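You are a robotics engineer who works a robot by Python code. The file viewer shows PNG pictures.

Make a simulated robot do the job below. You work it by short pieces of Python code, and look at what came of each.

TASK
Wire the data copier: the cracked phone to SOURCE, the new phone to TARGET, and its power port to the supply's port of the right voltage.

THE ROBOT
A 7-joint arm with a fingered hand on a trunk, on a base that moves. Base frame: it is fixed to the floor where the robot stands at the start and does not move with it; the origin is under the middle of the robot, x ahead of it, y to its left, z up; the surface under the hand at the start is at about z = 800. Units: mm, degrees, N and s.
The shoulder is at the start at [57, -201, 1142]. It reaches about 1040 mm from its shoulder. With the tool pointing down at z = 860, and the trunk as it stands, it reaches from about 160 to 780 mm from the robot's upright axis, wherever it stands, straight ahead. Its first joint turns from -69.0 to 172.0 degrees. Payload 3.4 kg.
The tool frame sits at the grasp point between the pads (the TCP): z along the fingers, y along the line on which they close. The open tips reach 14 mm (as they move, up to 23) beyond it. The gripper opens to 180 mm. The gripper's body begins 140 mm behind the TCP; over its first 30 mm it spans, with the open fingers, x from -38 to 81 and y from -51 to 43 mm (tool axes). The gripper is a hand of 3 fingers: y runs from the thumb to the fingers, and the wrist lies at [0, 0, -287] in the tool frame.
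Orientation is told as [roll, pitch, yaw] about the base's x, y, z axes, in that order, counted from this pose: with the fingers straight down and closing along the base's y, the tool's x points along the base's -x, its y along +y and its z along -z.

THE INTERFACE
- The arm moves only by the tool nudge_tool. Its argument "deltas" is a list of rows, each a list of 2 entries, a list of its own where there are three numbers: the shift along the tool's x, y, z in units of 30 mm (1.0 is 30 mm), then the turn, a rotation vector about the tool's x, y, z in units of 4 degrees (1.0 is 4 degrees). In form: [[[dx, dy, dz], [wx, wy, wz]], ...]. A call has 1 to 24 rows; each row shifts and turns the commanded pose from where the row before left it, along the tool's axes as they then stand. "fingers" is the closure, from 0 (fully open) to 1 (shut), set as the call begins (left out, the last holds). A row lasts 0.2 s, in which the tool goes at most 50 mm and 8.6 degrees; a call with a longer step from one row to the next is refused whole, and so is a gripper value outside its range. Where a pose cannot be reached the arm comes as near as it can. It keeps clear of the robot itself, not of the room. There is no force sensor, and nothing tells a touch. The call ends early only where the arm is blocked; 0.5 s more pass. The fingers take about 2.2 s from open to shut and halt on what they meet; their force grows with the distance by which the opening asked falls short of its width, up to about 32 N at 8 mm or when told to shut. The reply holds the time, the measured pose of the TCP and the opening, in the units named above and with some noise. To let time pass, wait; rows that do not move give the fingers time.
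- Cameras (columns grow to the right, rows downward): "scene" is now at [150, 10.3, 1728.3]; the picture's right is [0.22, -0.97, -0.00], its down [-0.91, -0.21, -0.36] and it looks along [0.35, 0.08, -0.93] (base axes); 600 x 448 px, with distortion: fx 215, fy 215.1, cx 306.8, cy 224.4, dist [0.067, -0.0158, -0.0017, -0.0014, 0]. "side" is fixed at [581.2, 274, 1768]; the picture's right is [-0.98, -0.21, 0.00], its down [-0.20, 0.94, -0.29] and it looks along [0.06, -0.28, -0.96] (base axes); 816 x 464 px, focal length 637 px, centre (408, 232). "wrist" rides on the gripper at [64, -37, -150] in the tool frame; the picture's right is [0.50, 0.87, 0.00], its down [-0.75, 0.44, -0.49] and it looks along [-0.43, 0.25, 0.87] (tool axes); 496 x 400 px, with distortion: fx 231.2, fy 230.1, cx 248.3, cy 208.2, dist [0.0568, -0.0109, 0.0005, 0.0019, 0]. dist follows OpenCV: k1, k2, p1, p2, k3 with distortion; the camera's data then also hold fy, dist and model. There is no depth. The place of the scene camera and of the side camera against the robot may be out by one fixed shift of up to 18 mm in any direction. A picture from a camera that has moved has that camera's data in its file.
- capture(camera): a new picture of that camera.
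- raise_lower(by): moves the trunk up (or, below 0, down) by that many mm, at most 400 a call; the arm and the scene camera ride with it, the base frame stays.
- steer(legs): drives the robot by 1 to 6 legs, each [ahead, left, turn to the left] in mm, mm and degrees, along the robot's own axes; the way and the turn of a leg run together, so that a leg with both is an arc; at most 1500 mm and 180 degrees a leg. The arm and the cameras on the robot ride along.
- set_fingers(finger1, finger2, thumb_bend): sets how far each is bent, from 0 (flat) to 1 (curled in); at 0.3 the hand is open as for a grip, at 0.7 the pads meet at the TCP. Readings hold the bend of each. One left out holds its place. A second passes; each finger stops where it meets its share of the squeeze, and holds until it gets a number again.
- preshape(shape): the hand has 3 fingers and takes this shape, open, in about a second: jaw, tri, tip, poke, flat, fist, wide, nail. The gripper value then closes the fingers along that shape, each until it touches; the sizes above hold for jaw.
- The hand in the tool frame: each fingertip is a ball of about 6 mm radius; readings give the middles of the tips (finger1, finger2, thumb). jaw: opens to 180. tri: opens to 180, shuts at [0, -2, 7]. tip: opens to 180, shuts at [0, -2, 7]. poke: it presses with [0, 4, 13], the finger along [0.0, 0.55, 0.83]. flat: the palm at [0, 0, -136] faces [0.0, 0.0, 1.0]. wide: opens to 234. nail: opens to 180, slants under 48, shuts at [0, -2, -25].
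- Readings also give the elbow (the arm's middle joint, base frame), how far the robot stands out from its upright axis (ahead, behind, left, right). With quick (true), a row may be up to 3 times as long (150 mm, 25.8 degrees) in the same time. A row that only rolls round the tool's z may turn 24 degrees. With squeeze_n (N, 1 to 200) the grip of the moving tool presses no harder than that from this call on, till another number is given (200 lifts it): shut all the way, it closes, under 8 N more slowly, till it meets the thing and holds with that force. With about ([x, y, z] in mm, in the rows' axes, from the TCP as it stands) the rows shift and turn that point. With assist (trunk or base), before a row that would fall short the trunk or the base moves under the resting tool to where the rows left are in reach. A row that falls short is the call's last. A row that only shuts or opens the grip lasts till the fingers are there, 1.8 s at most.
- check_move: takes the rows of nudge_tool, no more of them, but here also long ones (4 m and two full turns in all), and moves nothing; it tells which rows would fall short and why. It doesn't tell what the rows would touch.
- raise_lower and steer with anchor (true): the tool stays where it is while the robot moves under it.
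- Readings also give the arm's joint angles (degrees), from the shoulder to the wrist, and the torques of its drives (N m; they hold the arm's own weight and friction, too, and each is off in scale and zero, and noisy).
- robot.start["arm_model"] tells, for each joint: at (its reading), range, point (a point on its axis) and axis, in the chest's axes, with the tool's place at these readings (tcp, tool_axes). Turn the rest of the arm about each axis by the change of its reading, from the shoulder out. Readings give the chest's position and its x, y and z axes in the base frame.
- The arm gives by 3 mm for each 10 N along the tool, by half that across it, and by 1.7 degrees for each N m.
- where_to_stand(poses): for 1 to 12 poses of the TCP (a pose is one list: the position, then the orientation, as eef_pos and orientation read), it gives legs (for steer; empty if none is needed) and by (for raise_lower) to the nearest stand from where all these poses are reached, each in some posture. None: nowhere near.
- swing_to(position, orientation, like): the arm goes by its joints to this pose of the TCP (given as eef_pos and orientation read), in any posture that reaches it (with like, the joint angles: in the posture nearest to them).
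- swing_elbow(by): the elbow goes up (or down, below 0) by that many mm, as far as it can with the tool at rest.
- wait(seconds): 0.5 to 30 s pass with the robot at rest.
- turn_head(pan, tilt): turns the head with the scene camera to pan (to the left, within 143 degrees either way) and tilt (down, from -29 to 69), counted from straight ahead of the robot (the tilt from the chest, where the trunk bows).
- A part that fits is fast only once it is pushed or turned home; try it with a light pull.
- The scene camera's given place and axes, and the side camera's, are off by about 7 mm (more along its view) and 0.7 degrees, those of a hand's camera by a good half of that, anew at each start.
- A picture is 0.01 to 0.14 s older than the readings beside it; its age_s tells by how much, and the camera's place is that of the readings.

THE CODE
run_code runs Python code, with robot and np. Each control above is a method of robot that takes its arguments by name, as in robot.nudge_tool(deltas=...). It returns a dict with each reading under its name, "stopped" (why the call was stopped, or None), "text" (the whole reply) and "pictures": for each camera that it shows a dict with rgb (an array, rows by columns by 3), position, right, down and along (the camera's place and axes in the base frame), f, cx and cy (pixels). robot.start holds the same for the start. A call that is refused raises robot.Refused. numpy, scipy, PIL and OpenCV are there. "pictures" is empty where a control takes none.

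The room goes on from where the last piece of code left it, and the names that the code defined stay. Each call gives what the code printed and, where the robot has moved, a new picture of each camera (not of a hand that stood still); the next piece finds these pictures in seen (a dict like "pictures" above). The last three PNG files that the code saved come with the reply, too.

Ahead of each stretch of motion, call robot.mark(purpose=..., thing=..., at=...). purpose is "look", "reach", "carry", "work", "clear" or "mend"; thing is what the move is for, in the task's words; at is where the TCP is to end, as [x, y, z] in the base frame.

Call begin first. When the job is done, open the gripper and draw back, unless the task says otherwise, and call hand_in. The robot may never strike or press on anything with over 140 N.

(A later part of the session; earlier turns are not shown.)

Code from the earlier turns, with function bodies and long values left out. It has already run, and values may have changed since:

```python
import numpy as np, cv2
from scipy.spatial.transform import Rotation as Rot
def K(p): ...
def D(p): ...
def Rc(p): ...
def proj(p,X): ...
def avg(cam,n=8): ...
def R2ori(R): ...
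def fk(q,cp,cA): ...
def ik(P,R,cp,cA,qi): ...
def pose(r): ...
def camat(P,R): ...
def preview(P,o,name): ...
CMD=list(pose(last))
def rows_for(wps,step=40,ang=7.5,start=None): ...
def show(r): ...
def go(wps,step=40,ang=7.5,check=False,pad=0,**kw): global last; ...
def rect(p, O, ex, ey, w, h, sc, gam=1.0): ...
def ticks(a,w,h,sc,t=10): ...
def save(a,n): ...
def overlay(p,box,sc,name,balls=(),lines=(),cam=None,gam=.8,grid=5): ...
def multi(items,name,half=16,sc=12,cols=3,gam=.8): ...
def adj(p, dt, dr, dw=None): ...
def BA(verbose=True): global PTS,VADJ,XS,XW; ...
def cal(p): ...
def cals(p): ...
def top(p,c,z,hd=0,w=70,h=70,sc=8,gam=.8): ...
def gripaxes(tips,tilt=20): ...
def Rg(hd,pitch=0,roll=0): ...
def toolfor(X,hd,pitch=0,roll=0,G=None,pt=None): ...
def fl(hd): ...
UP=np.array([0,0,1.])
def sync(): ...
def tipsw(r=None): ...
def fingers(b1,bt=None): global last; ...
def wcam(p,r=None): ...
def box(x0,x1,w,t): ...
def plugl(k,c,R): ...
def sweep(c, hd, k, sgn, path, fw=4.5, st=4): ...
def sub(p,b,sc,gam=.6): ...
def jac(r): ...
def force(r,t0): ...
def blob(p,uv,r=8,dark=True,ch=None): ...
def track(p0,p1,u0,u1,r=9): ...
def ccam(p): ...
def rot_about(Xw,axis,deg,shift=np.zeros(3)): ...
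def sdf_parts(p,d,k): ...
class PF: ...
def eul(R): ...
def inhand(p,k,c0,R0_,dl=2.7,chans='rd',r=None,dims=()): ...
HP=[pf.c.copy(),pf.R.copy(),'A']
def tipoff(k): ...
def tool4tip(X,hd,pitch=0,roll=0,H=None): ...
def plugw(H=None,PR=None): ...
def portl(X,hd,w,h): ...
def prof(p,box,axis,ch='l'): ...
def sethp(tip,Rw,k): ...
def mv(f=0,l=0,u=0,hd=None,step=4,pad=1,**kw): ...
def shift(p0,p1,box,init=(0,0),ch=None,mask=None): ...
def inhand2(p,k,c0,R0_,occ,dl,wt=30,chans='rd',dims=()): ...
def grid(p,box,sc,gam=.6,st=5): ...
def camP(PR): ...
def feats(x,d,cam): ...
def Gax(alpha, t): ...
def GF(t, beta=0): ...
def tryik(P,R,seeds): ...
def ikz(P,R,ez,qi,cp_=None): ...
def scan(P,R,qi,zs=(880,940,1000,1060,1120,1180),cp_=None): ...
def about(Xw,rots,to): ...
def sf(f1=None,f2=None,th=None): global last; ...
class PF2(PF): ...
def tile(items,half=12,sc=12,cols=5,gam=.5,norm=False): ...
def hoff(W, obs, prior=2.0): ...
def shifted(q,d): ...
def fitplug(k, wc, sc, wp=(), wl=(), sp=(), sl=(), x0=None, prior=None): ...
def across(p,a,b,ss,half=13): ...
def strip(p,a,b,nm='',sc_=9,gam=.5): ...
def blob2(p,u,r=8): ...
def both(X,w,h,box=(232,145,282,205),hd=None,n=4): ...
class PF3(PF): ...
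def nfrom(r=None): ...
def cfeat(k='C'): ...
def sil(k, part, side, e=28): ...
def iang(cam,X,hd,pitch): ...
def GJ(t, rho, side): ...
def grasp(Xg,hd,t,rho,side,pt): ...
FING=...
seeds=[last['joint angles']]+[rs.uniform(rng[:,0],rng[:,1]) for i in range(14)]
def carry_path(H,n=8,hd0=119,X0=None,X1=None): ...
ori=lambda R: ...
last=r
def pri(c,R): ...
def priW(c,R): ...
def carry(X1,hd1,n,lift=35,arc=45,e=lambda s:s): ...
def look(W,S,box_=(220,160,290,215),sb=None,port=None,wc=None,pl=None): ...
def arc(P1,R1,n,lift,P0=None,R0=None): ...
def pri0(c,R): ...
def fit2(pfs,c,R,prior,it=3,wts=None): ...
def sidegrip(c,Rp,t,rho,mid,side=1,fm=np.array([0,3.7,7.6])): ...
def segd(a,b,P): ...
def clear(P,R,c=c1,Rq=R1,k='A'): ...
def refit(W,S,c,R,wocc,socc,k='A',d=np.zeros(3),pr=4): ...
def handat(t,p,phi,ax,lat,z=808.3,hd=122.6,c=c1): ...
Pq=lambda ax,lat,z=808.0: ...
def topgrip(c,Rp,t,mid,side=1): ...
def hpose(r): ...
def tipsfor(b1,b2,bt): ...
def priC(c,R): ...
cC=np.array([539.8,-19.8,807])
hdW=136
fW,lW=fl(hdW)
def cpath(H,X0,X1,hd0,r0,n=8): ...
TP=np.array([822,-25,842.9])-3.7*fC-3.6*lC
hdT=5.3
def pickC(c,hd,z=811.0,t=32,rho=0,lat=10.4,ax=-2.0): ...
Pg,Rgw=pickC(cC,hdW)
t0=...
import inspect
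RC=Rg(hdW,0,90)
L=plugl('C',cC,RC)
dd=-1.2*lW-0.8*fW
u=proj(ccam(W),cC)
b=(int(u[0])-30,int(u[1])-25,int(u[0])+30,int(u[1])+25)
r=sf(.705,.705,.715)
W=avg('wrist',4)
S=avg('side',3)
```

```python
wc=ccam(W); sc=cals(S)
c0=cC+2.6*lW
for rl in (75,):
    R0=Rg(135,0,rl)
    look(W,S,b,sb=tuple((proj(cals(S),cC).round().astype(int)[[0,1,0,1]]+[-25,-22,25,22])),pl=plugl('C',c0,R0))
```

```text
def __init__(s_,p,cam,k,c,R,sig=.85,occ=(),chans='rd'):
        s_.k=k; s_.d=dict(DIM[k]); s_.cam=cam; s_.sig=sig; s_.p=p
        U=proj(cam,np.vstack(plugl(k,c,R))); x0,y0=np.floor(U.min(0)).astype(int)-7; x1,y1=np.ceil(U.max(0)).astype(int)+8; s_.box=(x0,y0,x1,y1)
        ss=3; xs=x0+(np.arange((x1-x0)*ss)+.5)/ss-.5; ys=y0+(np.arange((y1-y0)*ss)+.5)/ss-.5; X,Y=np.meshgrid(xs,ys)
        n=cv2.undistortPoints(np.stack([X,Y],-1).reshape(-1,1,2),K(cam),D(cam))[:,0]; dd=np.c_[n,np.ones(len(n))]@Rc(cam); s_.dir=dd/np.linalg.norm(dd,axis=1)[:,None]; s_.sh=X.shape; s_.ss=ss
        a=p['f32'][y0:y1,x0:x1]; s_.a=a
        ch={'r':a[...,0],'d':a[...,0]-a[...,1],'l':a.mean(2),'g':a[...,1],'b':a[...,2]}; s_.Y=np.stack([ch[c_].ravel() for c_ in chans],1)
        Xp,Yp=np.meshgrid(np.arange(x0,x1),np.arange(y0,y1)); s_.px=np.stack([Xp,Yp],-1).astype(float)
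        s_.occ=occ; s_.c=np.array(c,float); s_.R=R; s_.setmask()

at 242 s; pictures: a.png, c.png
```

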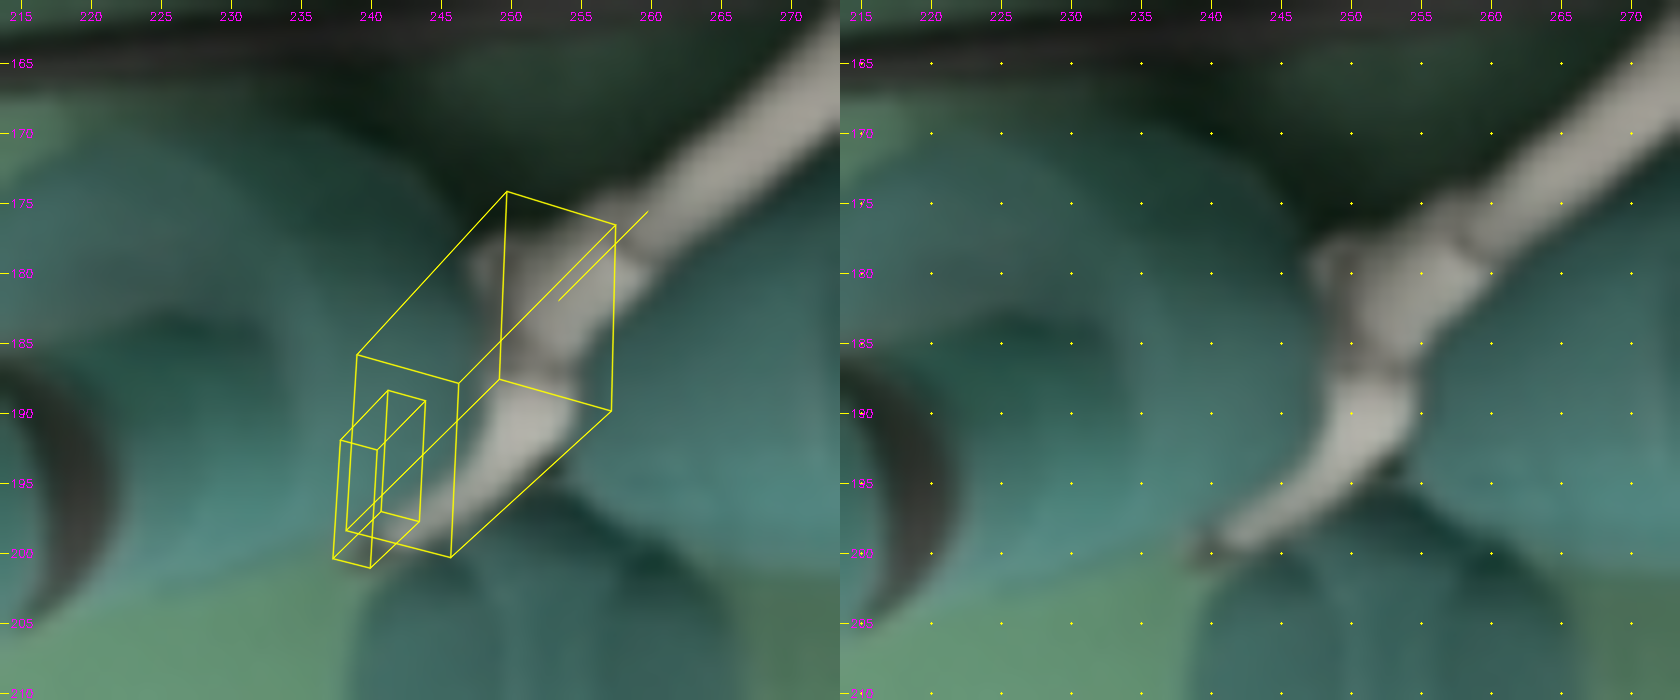

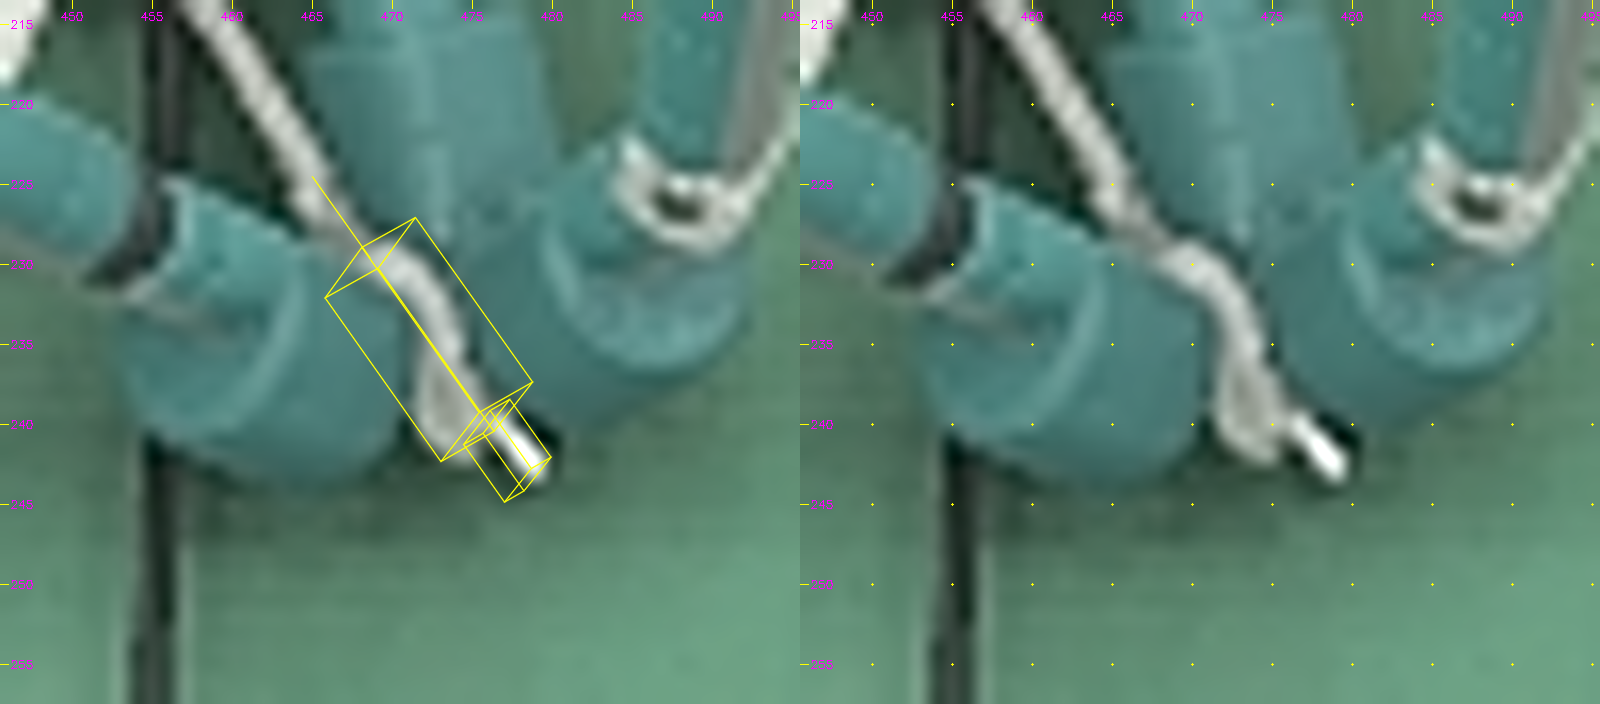

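```python
wocc=[[(215,168),(238,168),(246.5,174),(247.3,181),(248,190),(246,194.5),(240,198),(235,200),(215,204)],
      [(275,168),(262,179),(256,185),(254.8,190),(255,196),(262,200),(275,200)],
      [(240,202),(245,199),(250,195.5),(256,196),(264,203),(264,215),(238,215)]]
socc=[[(450,224),(457,224),(465,228.5),(470.5,232),(471,238),(469.5,243),(462,245),(450,240)],
      [(465,215),(468,226),(472.5,229),(475,233),(476.5,238),(481,241),(492,238),(492,215)]]
cf,Rf=refit(W,S,c0,Rg(137,0,78),wocc,socc,k='C')
print(cf+Rf[:,0]*tipoff('C'))
print(CMD[1].T@(cf-CMD[0]))
```

```text
[537.8  -21.91 806.96] [131.67  -3.05  78.21]
[526.51  -9.23 806.06]
[ 0.05 -2.49 12.62]
at 242 s; pictures: a.png, c.png
```

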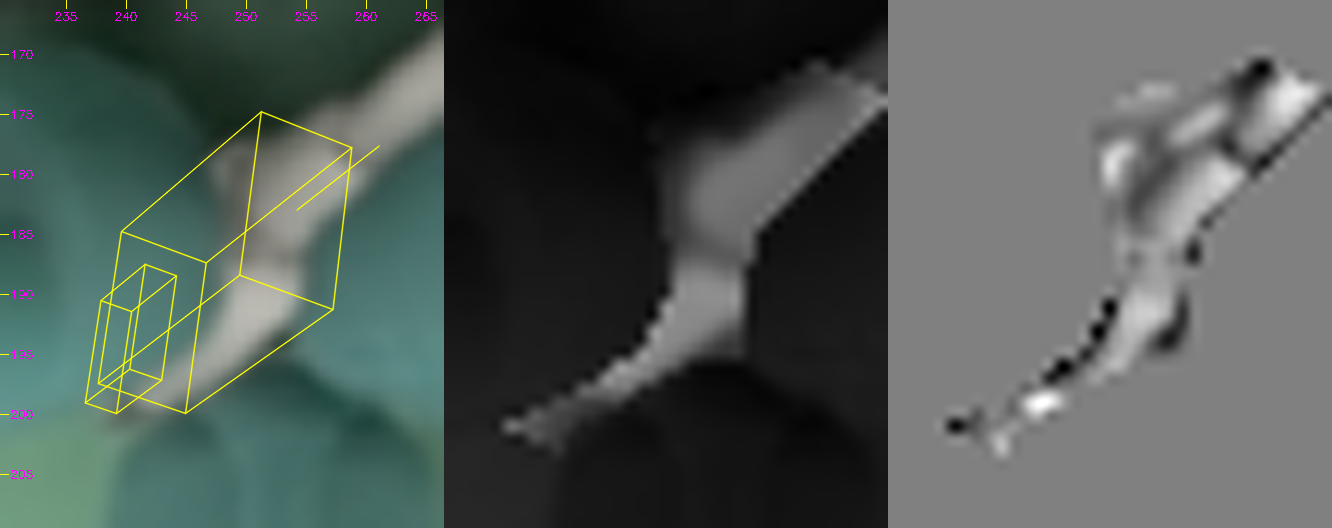

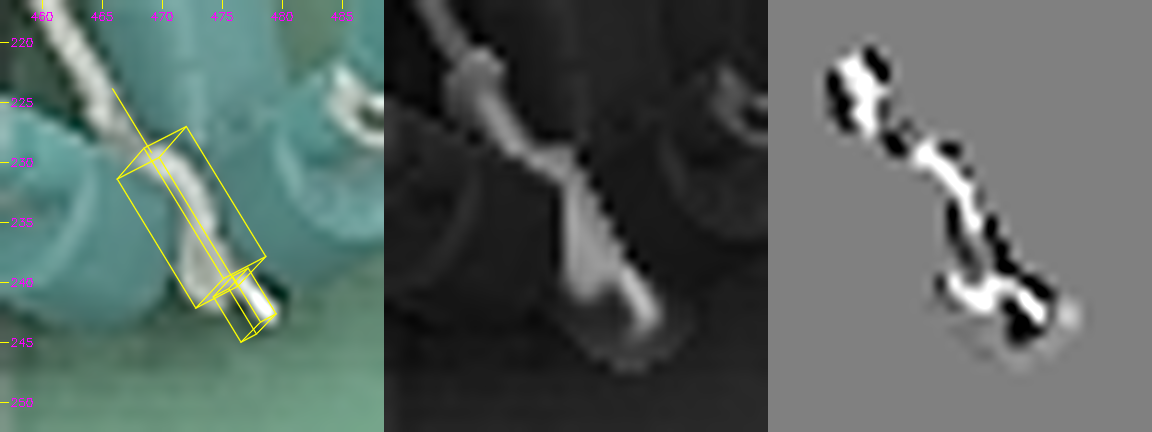

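```python
x=fitplug('C',wc,sc,wp=[((17,3.6,0),(238.9,200.8)),((-20,0,0),(258.8,176.8)),((-10,-5.2,2.6),(248.2,178.2))],
  sp=[((16.5,3.8,0),(479.1,243.0)),((10.3,3.8,0),(476.4,239.7)),((-20,0,0),(464.9,225.9)),((9.5,-5,2.6),(473.5,241.6))],
  x0=[525,-10,807,137,0,78],prior=lambda x:np.r_[(x[2]-807)/1.,x[4]/2,(x[5]-78)/6])
Rw=Rg(*x[3:]); sethp(x[:3],Rw,'C'); print(HP, plugw())
look(W,S,b,sb=tuple((proj(cals(S),cC).round().astype(int)[[0,1,0,1]]+[-25,-22,25,22])))
fT,lT=fl(hdT)
X1=TP-24*fT
P1,R1_=tool4tip(X1,hdT)
print(P1,ori(R1_),R1_[:,2])
for k,v in FING.items() if isinstance(FING,dict) else enumerate(FING): print(k,v)
wps=carry(X1,hdT,19,lift=35,arc=45)
go(wps,check=True)
q=np.array(last['joint angles']) if 'joint angles' in last else None; print(last.keys())
```

```text
tip [525.31  -8.88 807.42] hd,pitch,roll [135.55  -1.22  69.74] sd [0.45 0.4  0.5  1.   1.06 3.98] res [-1.1  0.4 -1.1  0.7  0.9 -2.4  0.8 -0.6  1.5 -0.4  0.5 -1.6  0.1  0.8
  0.4 -0.6 -1.4]
[array([-1.26, -3.05, 12.48]), array([[-0.84, -0.52, -0.18],
       [-0.01,  0.35, -0.94],
       [ 0.55, -0.78, -0.29]]), 'C'] (array([525.31,  -8.88, 807.42]), array([135.55,  -1.22,  69.74]))
[768.94 -23.25 843.47] [-72.62534138434727, -10.569742227055666, 36.98112873748582] [ 0.62 -0.73 -0.29]
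t1 (6, 5, 7.5)
d1 (27.5, 19, -21)
m1 (43, 27, -67.5)
b1 (30, 18, -140)
t2 (-6, 5, 7.5)
d2 (-27.5, 19, -21)
m2 (-43, 27, -67.5)
b2 (-30, 18, -140)
tt (0, -8, 5)
mt (0, -56, -69)
cam (64, -37, -150)
wrist (0, 0, -287)
Traceback (most recent call last):
  File "code212", line 12, in <module>
    go(wps,check=True)
    ~~^^^^^^^^^^^^^^^^
  File "code10", line 21, in go
    if check: print(len(rows),robot.check_move(deltas=rows)['text']); return
                              ~~~~~~~~~~~~~~~~^^^^^^^^^^^^^
Refused: the rows must be a list of 1 to 24 entries
at 242 s; pictures: a.png, c.png
```

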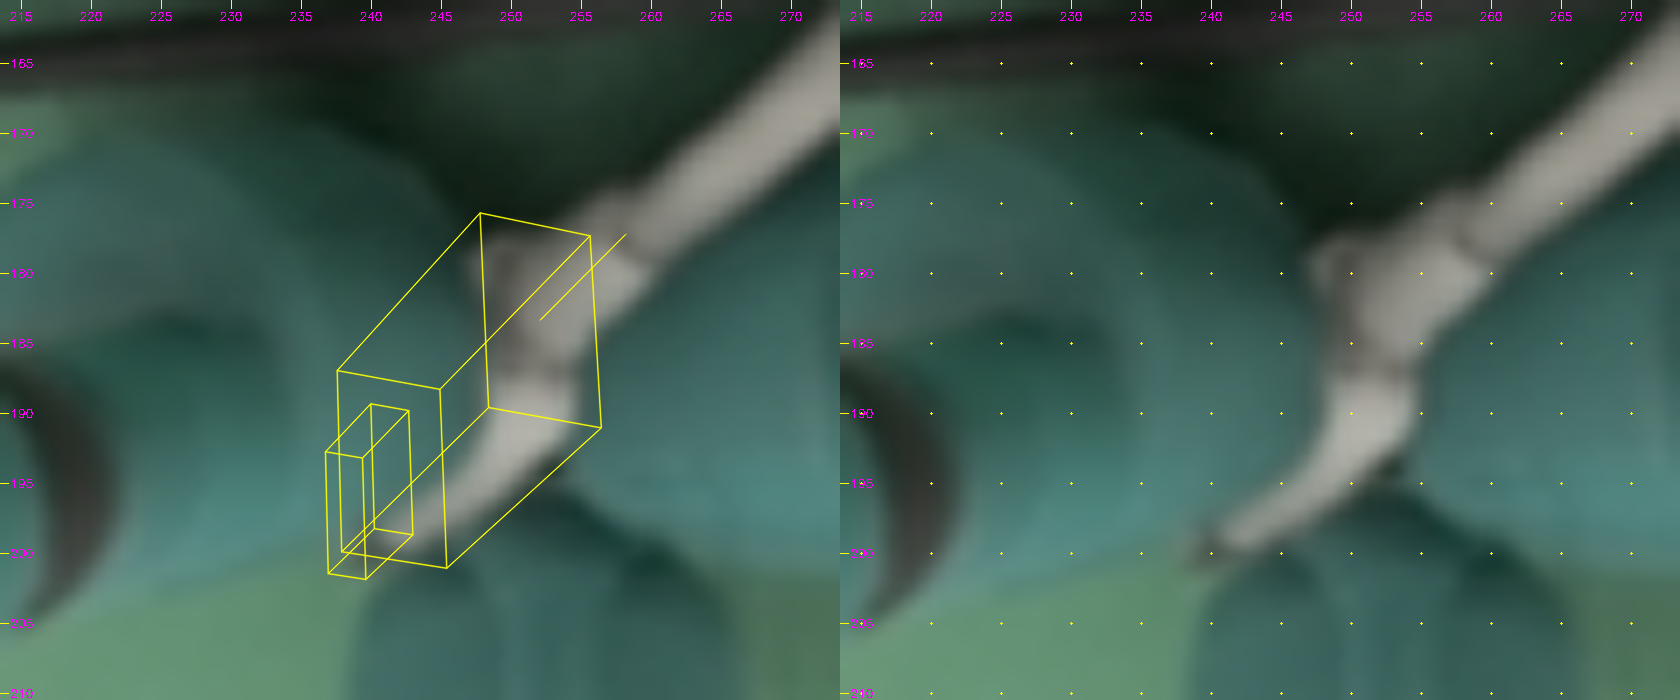

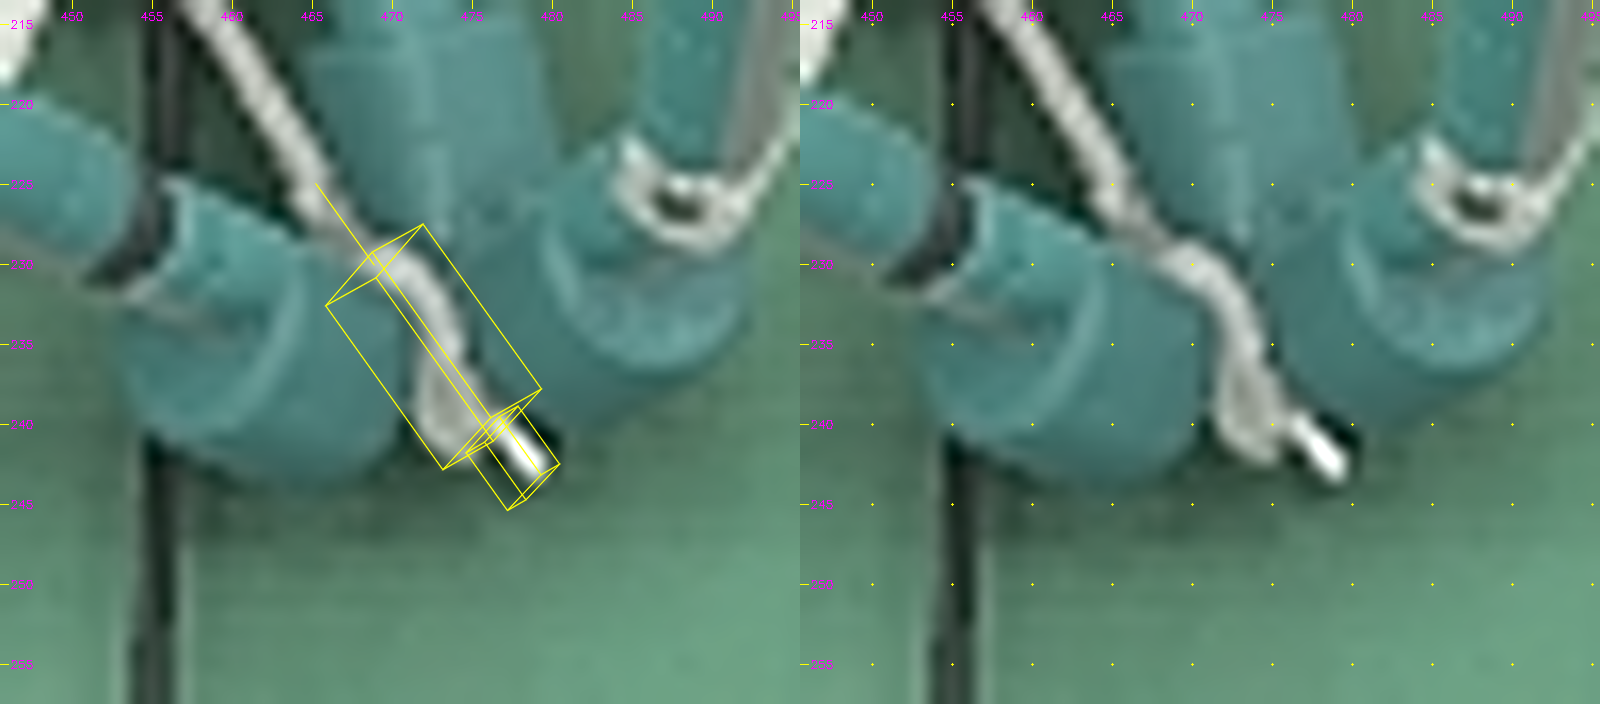

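```python
sethp(np.array([525.4,-9.0,807.2]),Rg(135.8,-.8,73),'C')
P1,R1_=tool4tip(X1,hdT)
Ph,Rh=tool4tip(TP+6*fT,hdT)
for k,v in FING.items():
    X=Ph+Rh@np.array(v,float); print(k,X.round(0),'behind teal face',round(float((TP-X)@fT),1),'left',round(float((X-TP)@lT),1))
wps=carry(X1,hdT,21,lift=35,arc=45)
go(wps,check=True,ang=8.3)
print(last.keys())
qk=[k for k in last if 'joint' in k]; print(qk)
q=np.array(last[qk[0]]);print(q,last['elbow'])
scan(P1,R1_,q,zs=(1000,1060,1120,1180,1240))
tryik(P1,R1_,[q]+list(seeds))
```

```text
t1 [799. -28. 835.] behind teal face 19.7 left 2.9
d1 [764. -15. 826.] behind teal face 53.2 left 18.8
m1 [723.  13. 827.] behind teal face 91.5 left 50.4
b1 [689.  72. 856.] behind teal face 119.8 left 112.8
t2 [808. -21. 837.] behind teal face 9.6 left 9.2
d2 [807.  18. 834.] behind teal face 7.0 left 47.3
m2 [791.  64. 840.] behind teal face 19.2 left 95.0
b2 [736. 108. 865.] behind teal face 69.4 left 143.9
tt [802. -26. 849.] behind teal face 15.9 left 4.2
mt [758.  15. 914.] behind teal face 55.9 left 49.7
cam [658.  44. 905.] behind teal face 153.6 left 87.1
wrist [623. 195. 914.] behind teal face 174.2 left 241.2
22 every row is in reach
fingertips at the last pose, as now bent (base frame): [[769.0, -30.0, 835.0], [778.0, -23.0, 837.0], [774.0, -31.0, 849.0]]
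dict_keys(['stopped', 'text', 'clock', 'eef_pos', 'orientation', 'grip_width', 'shape', 'bend', 'fingertips', 'joint angles', 'joint torques', 'elbow', 'trunk travel left (down, up)', 'robot x, y, heading', 'stands out', 'chest position', 'chest axes', 'head pan, tilt', 'pictures'])
['joint angles', 'joint torques']
[ 64.   60.8 -58.7  85.7 -76.3 103.3 -21.5] [321.6, -277.9, 1039.7]
    1000 [  72.   31.  -82.  101. -185.  117.  109.] 0.0
    1060 [  84.   29.  -99.   98. -170.  116.  122.] 0.0
    1120 [  96.   24. -115.   95. -155.  111.  134.] 0.0
    1180 [ 106.   15. -132.   92. -139.  103.  146.] 0.0
    1240 [ 116.   -2. -155.   89. -118.   86.  160.] 0.0
     [ 105.   16. -131.   92. -140.  104.  146.] 0.0 [ 513.  -40. 1176.]
     [ 24.  -0. -17. 110. 119.  83.  60.] 0.0 [278.  55. 783.]
     [ 27.   2. -29.  89. -63. -85. -98.] 0.0 [292.  46. 788.]
     [ 160.  147. -147.  127.   66.  -32.  172.] 399.3 [  18. -182.  851.]
     [ 65. -19. 101.   2. 164. -87. -54.] 156.4 [451. 140. 939.]
     [ 112.    4. -147.  105. -130.  102. -172.] 132.9 [ 516.   34. 1216.]
     [118. -23. 147. 113.  22. -47.  52.] 147.2 [ 484.  176. 1245.]
     [  93.  -23.  147.   68. -103.   50. -172.] 190.3 [ 496.  177. 1091.]
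at 242 s; pictures: scene, wrist, side
```

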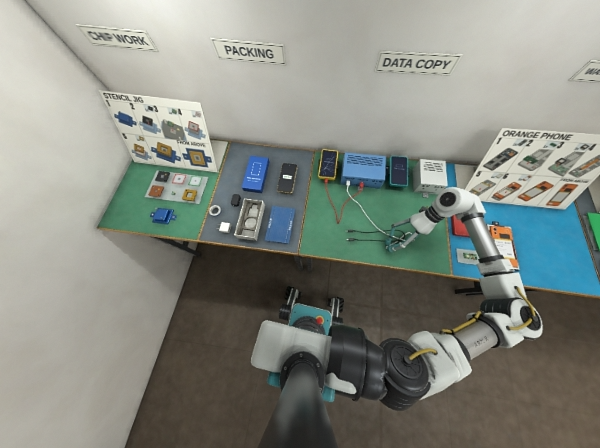

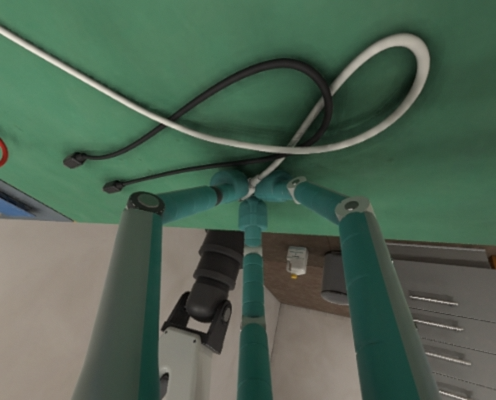

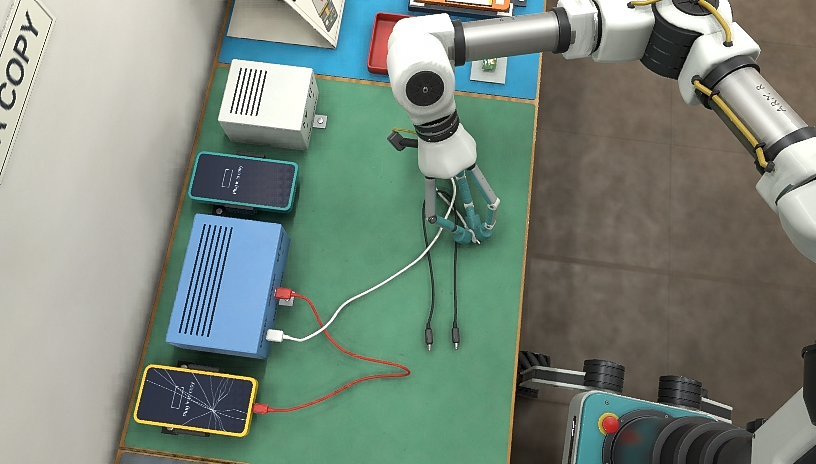

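```python
robot.mark(purpose='carry',thing='white cable, USB-C plug to the new phone',at=[float(v) for v in P1])
r=go(wps,ang=8.3,pad=2)
print(r['elbow'],r['fingertips'],r['bend']); t0=np.array(r['joint torques'])
W=avg('wrist',6); S=avg('side',4); save(W['rgb'],'b.png')
u=proj(ccam(W),plugw()[0]); print(u,proj(ccam(W),TP))
look(W,S,(212,165,272,225),port=(TP,hdT,9.3,3.5))
```

```text
t 248.4 pos [769.7, -22.1, 844.2] ori [-75.3, -9.1, 36.9] w 0.0 stop None
 tips [[11.1, 4.1, 8.7], [-5.2, 3.8, 7.0], [0.5, -5.5, 7.8]] q [95.4, 24.9, -113.4, 96.0, -156.0, 112.7, 133.2] tq [22.15, -0.08, 10.45, -0.01, -0.24, 0.41, -0.31] cmd [769.1 -22.8 842.9] [-174.    -6.7   -8.4]
[496.3, -87.4, 1118.9] [[11.1, 4.1, 8.7], [-5.2, 3.8, 7.0], [0.5, -5.5, 7.8]] [0.67, 0.7, 0.7]
[238.31 197.01] [228.35 207.24]
at 248 s; pictures: scene, wrist, side, b.png, a.png, c.png
```

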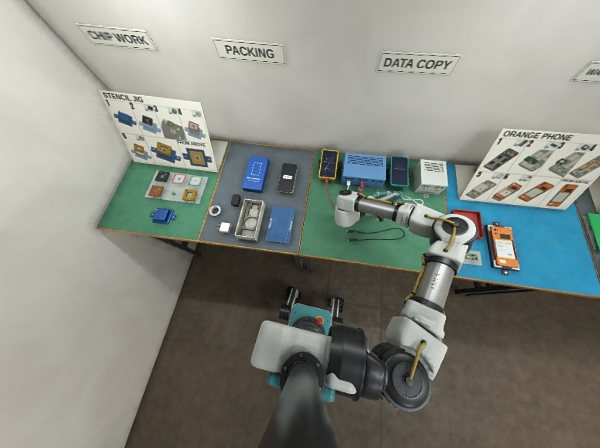

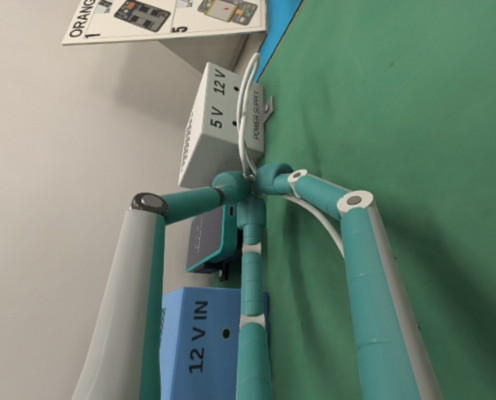

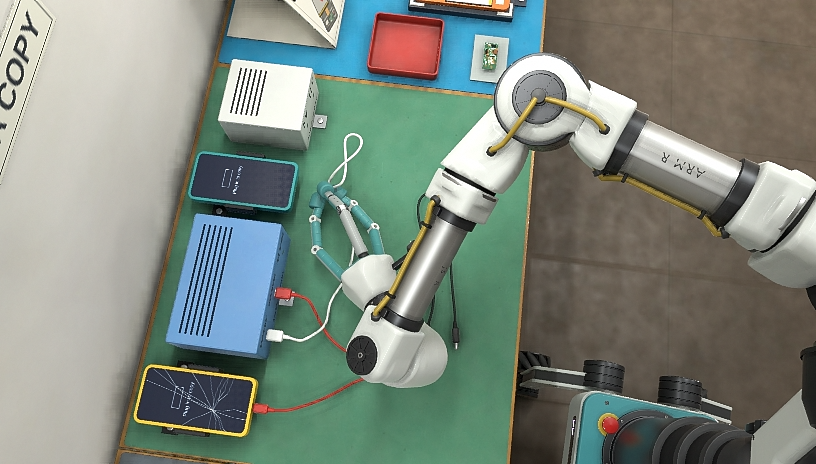

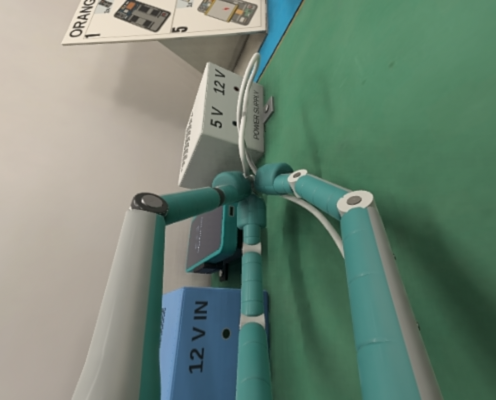

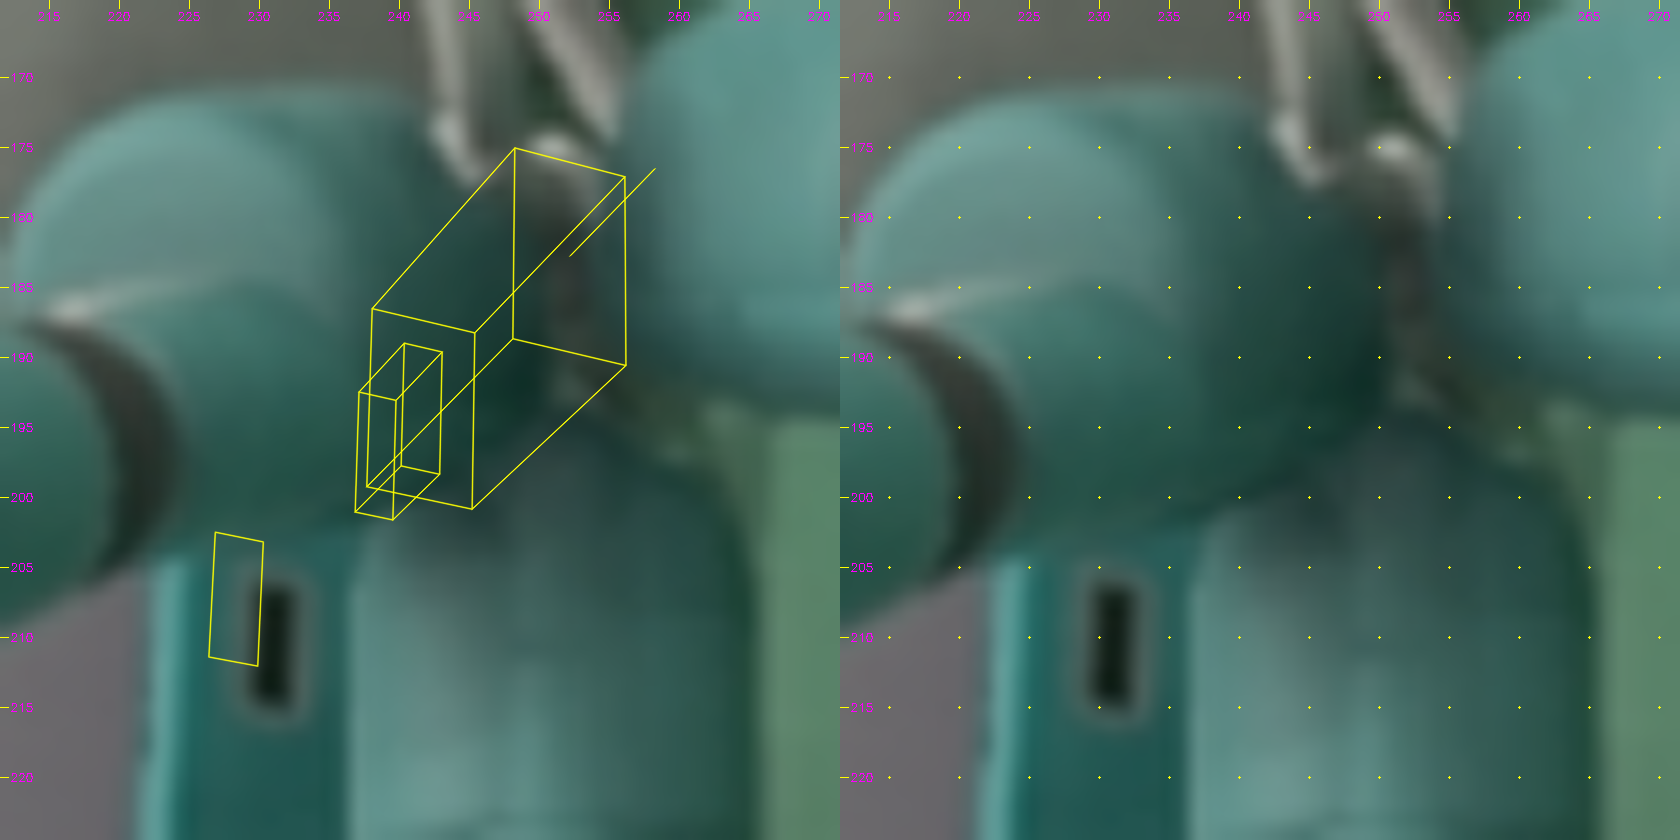

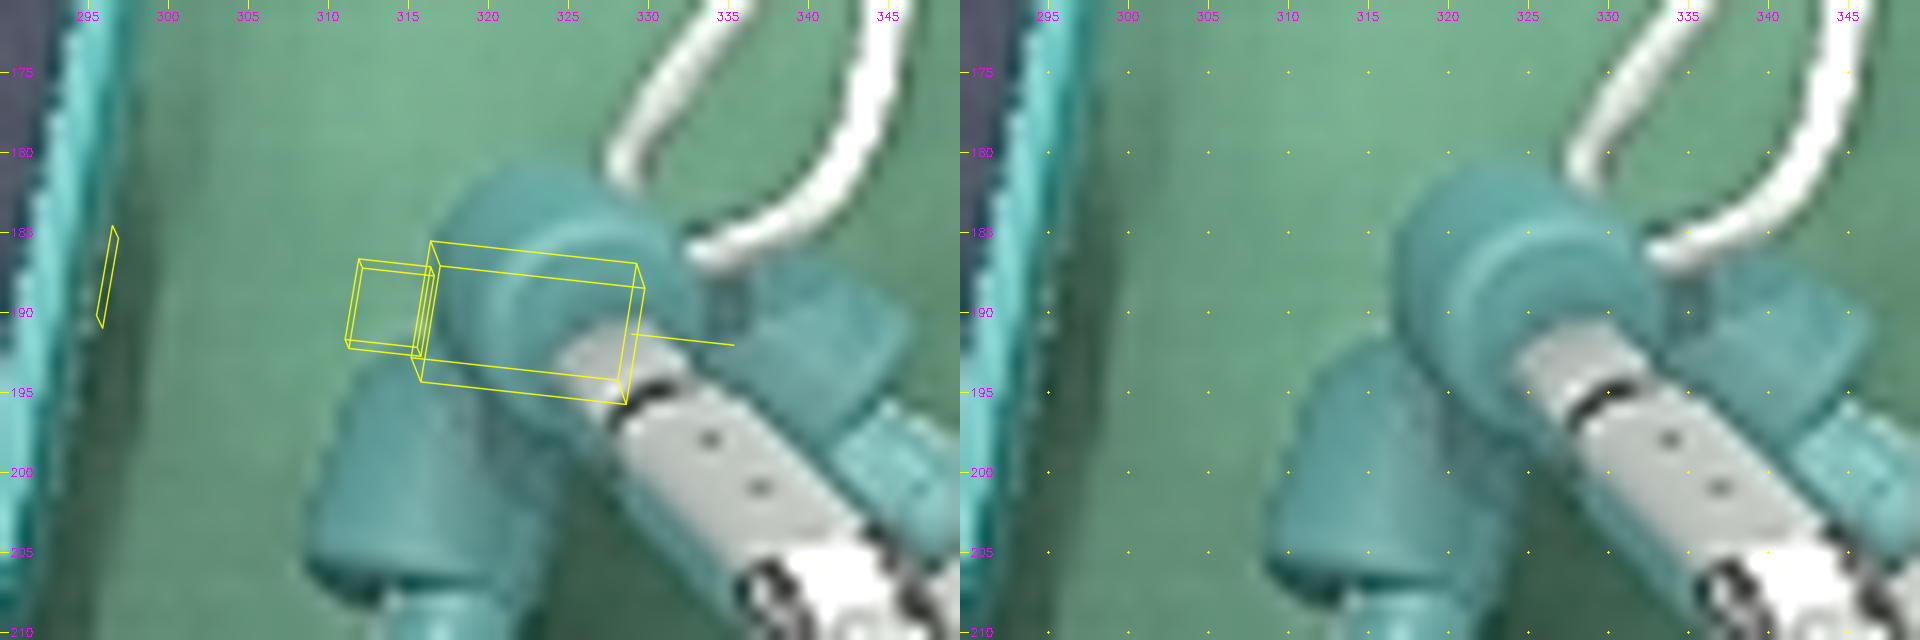

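```python
save(grid(W,(205,130,320,235),10,.55),'a.png')
save(grid(S,(295,120,395,230),9,.8),'c.png')
Sc=avg('scene',4); save(grid(Sc,(370,175,430,225),16,.8),'b.png')
print(tipsw().round(1))
```

```text
[[763.4 -15.2 832.9]
 [772.5 -13.3 846.4]
 [776.2 -19.1 837.9]]
at 248 s; pictures: a.png, c.png, b.png
```

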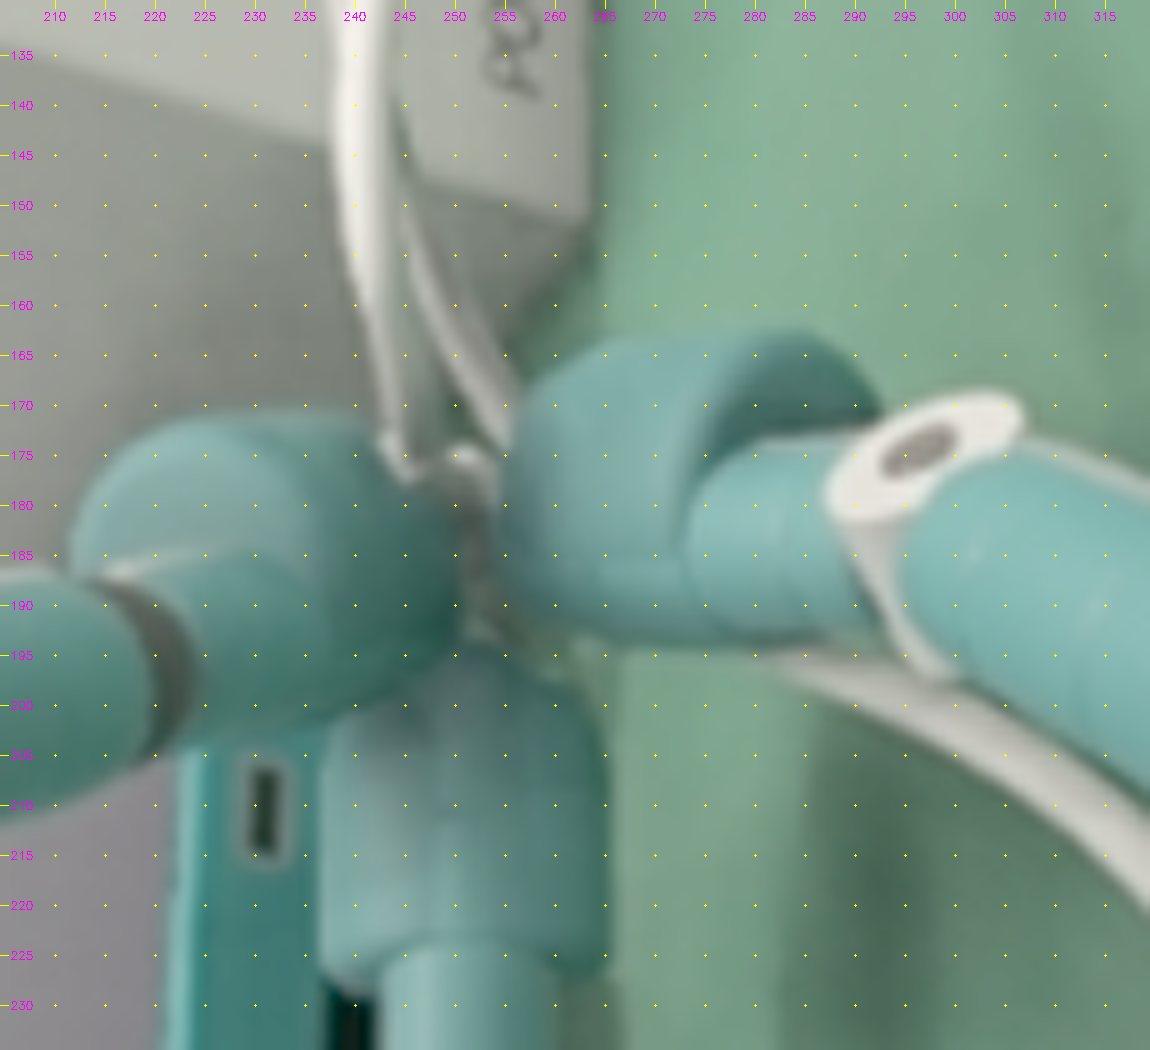

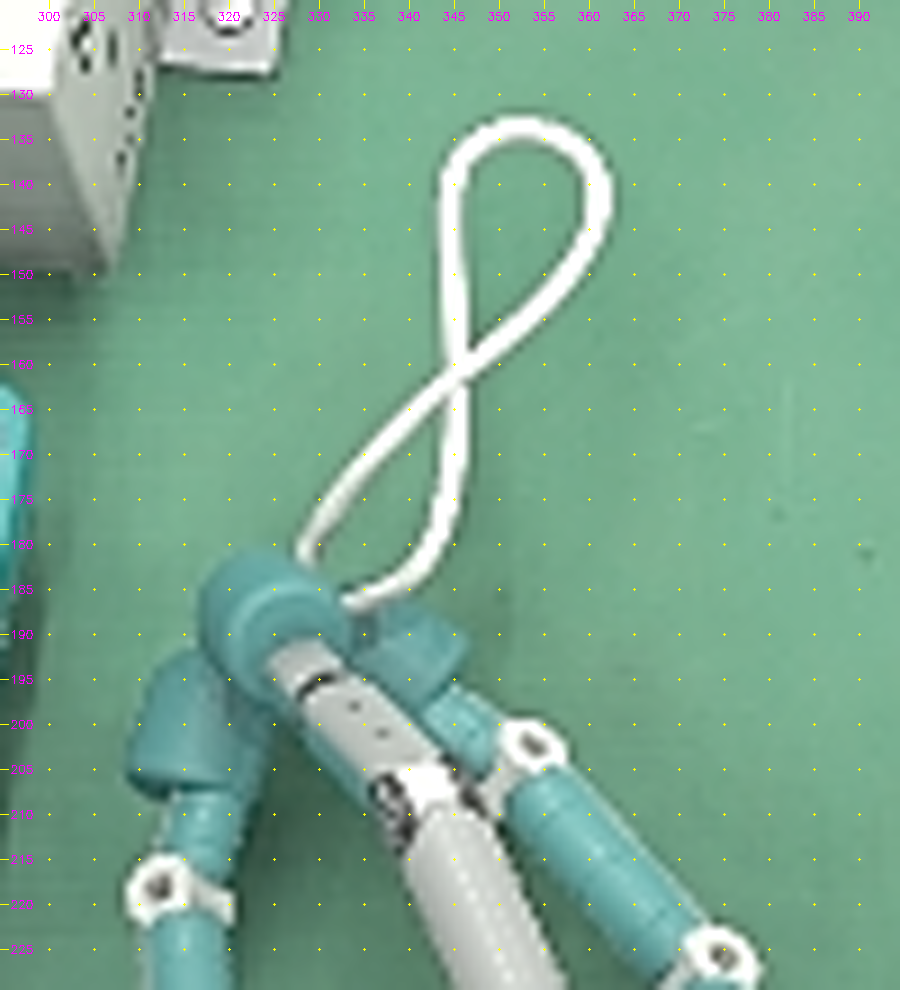

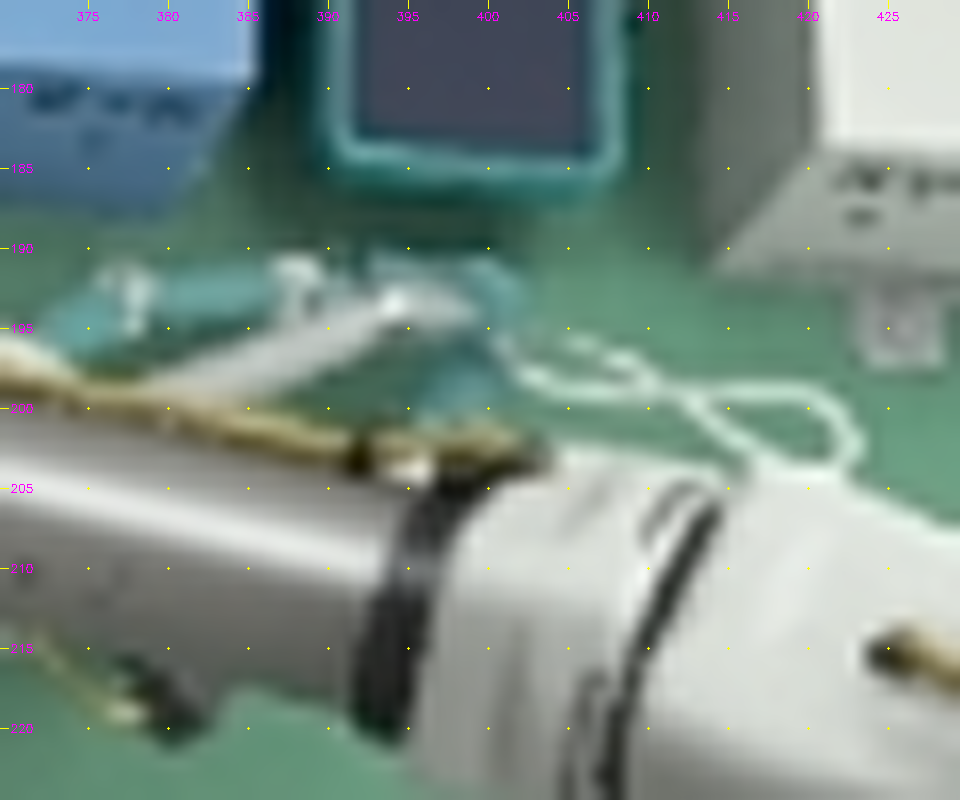

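```python
ori2R=lambda o:Rot.from_euler('xyz',o,degrees=True).as_matrix()@np.diag([-1,1,-1.])
R2ori=lambda R:np.array(ori(R))
print(R2ori(CMD[1]),tipsw().round(1))
import types
# globals used by helpers, to avoid overwriting
used=set()
for n,v in list(globals().items()):
    if isinstance(v,types.FunctionType) and v.__code__.co_filename.startswith('code'):
        def walk(co):
            used.update(x for x in co.co_names if x in globals() and not callable(globals()[x]) and not isinstance(globals()[x],types.ModuleType))
            for c_ in co.co_consts:
                if isinstance(c_,types.CodeType): walk(c_)
        walk(v.__code__)
print(sorted(used))
```

```text
[-75.49  -8.95  36.99] [[766.1 -34.  836.3]
 [778.  -23.1 839.6]
 [774.3 -29.9 847.4]]
['AM', 'AX', 'CMD', 'DIM', 'F2', 'GA', 'GP', 'HP', 'LOG', 'OBS', 'PT', 'PTS', 'R', 'Rct', 'S0', 'TC', 'TIPOBS', 'UP', 'VADJ', 'VIEWS', 'W0', 'W1', 'XS', 'XW', 'ZT', 'c', 'c0', 'c1', 'cA', 'cp', 'fA', 'fm', 'hdC', 'last', 'ob', 'pts', 'q', 'q0', 'r_', 'res', 'rng', 'robot', 'sh', 'tct', 'tp', 'x']
at 248 s; pictures: none, as the robot has not moved
```

```python
wc=ccam(W); sc=cals(S)
d,res_=hoff(W,[(np.array(PTS['P']),(226.3,333.6)),(TP,(231,210.8))]); print(d,res_)
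wcs=shifted(wc,d)
def rayp(cam,u):
    n=cv2.undistortPoints(np.array(u,float).reshape(1,1,2),K(cam),D(cam))[0,0]; v=np.r_[n,1]@Rc(cam); return cam['position'],v/np.linalg.norm(v)
wl=np.array([(241,120),(240.2,135),(240,148),(241.2,160),(243,169),(244,175),(246,178)],float)
wl=np.vstack([np.linspace(a_,b_,30) for a_,b_ in zip(wl[:-1],wl[1:])])
for us in [(333,186.2),(337,185.3),(341,182.5),(343.8,177),(345,170),(345.5,161)]:
    o,v=rayp(sc,us); ts=np.linspace(900,1100,801); X=o+ts[:,None]*v; U=proj(wcs,X)
    dm=np.linalg.norm(U[:,None]-wl[None],axis=-1).min(1); i=dm.argmin(); print(us,X[i].round(1),U[i].round(1),dm[i].round(2),(CMD[1].T@(X[i]-CMD[0]-d)).round(1))
a=W['f32'][160:215,230:275]; a=np.clip((a-20)/110,0,1)**.8*255
save(cv2.resize(a.astype(np.uint8),None,fx=18,fy=18,interpolation=cv2.INTER_CUBIC),'a.png')
a=S['f32'][175:215,305:350]; a=np.clip((a-50)/130,0,1)*255
save(cv2.resize(a.astype(np.uint8),None,fx=20,fy=20,interpolation=cv2.INTER_CUBIC),'c.png')
```

```text
[-1.15 -2.43  3.83] [-1.5   0.09  1.64 -0.36 -0.57 -1.21  1.92]
(333, 186.2) [761.  -38.4 856.4] [243.9 173.9] 0.05 [ 11.8 -12.9   3.2]
(337, 185.3) [754.7 -39.8 860.2] [242.7 167.3] 0.16 [ 17.  -16.7  -0.6]
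(341, 182.5) [749.  -44.  864.4] [240.9 156.7] 0.02 [ 23.3 -21.7  -1.9]
(343.8, 177) [746.6 -52.7 866.5] [240.2 143. ] 0.14 [ 30.1 -26.2   2.6]
(345, 170) [747.4 -64.1 866.6] [240.6 129.6] 0.22 [ 36.2 -29.6  11.6]
(345.5, 161) [750.4 -79.1 865.3] [241.8 115.3] 4.75 [ 43.  -32.8  25. ]
at 248 s; pictures: a.png, c.png
```

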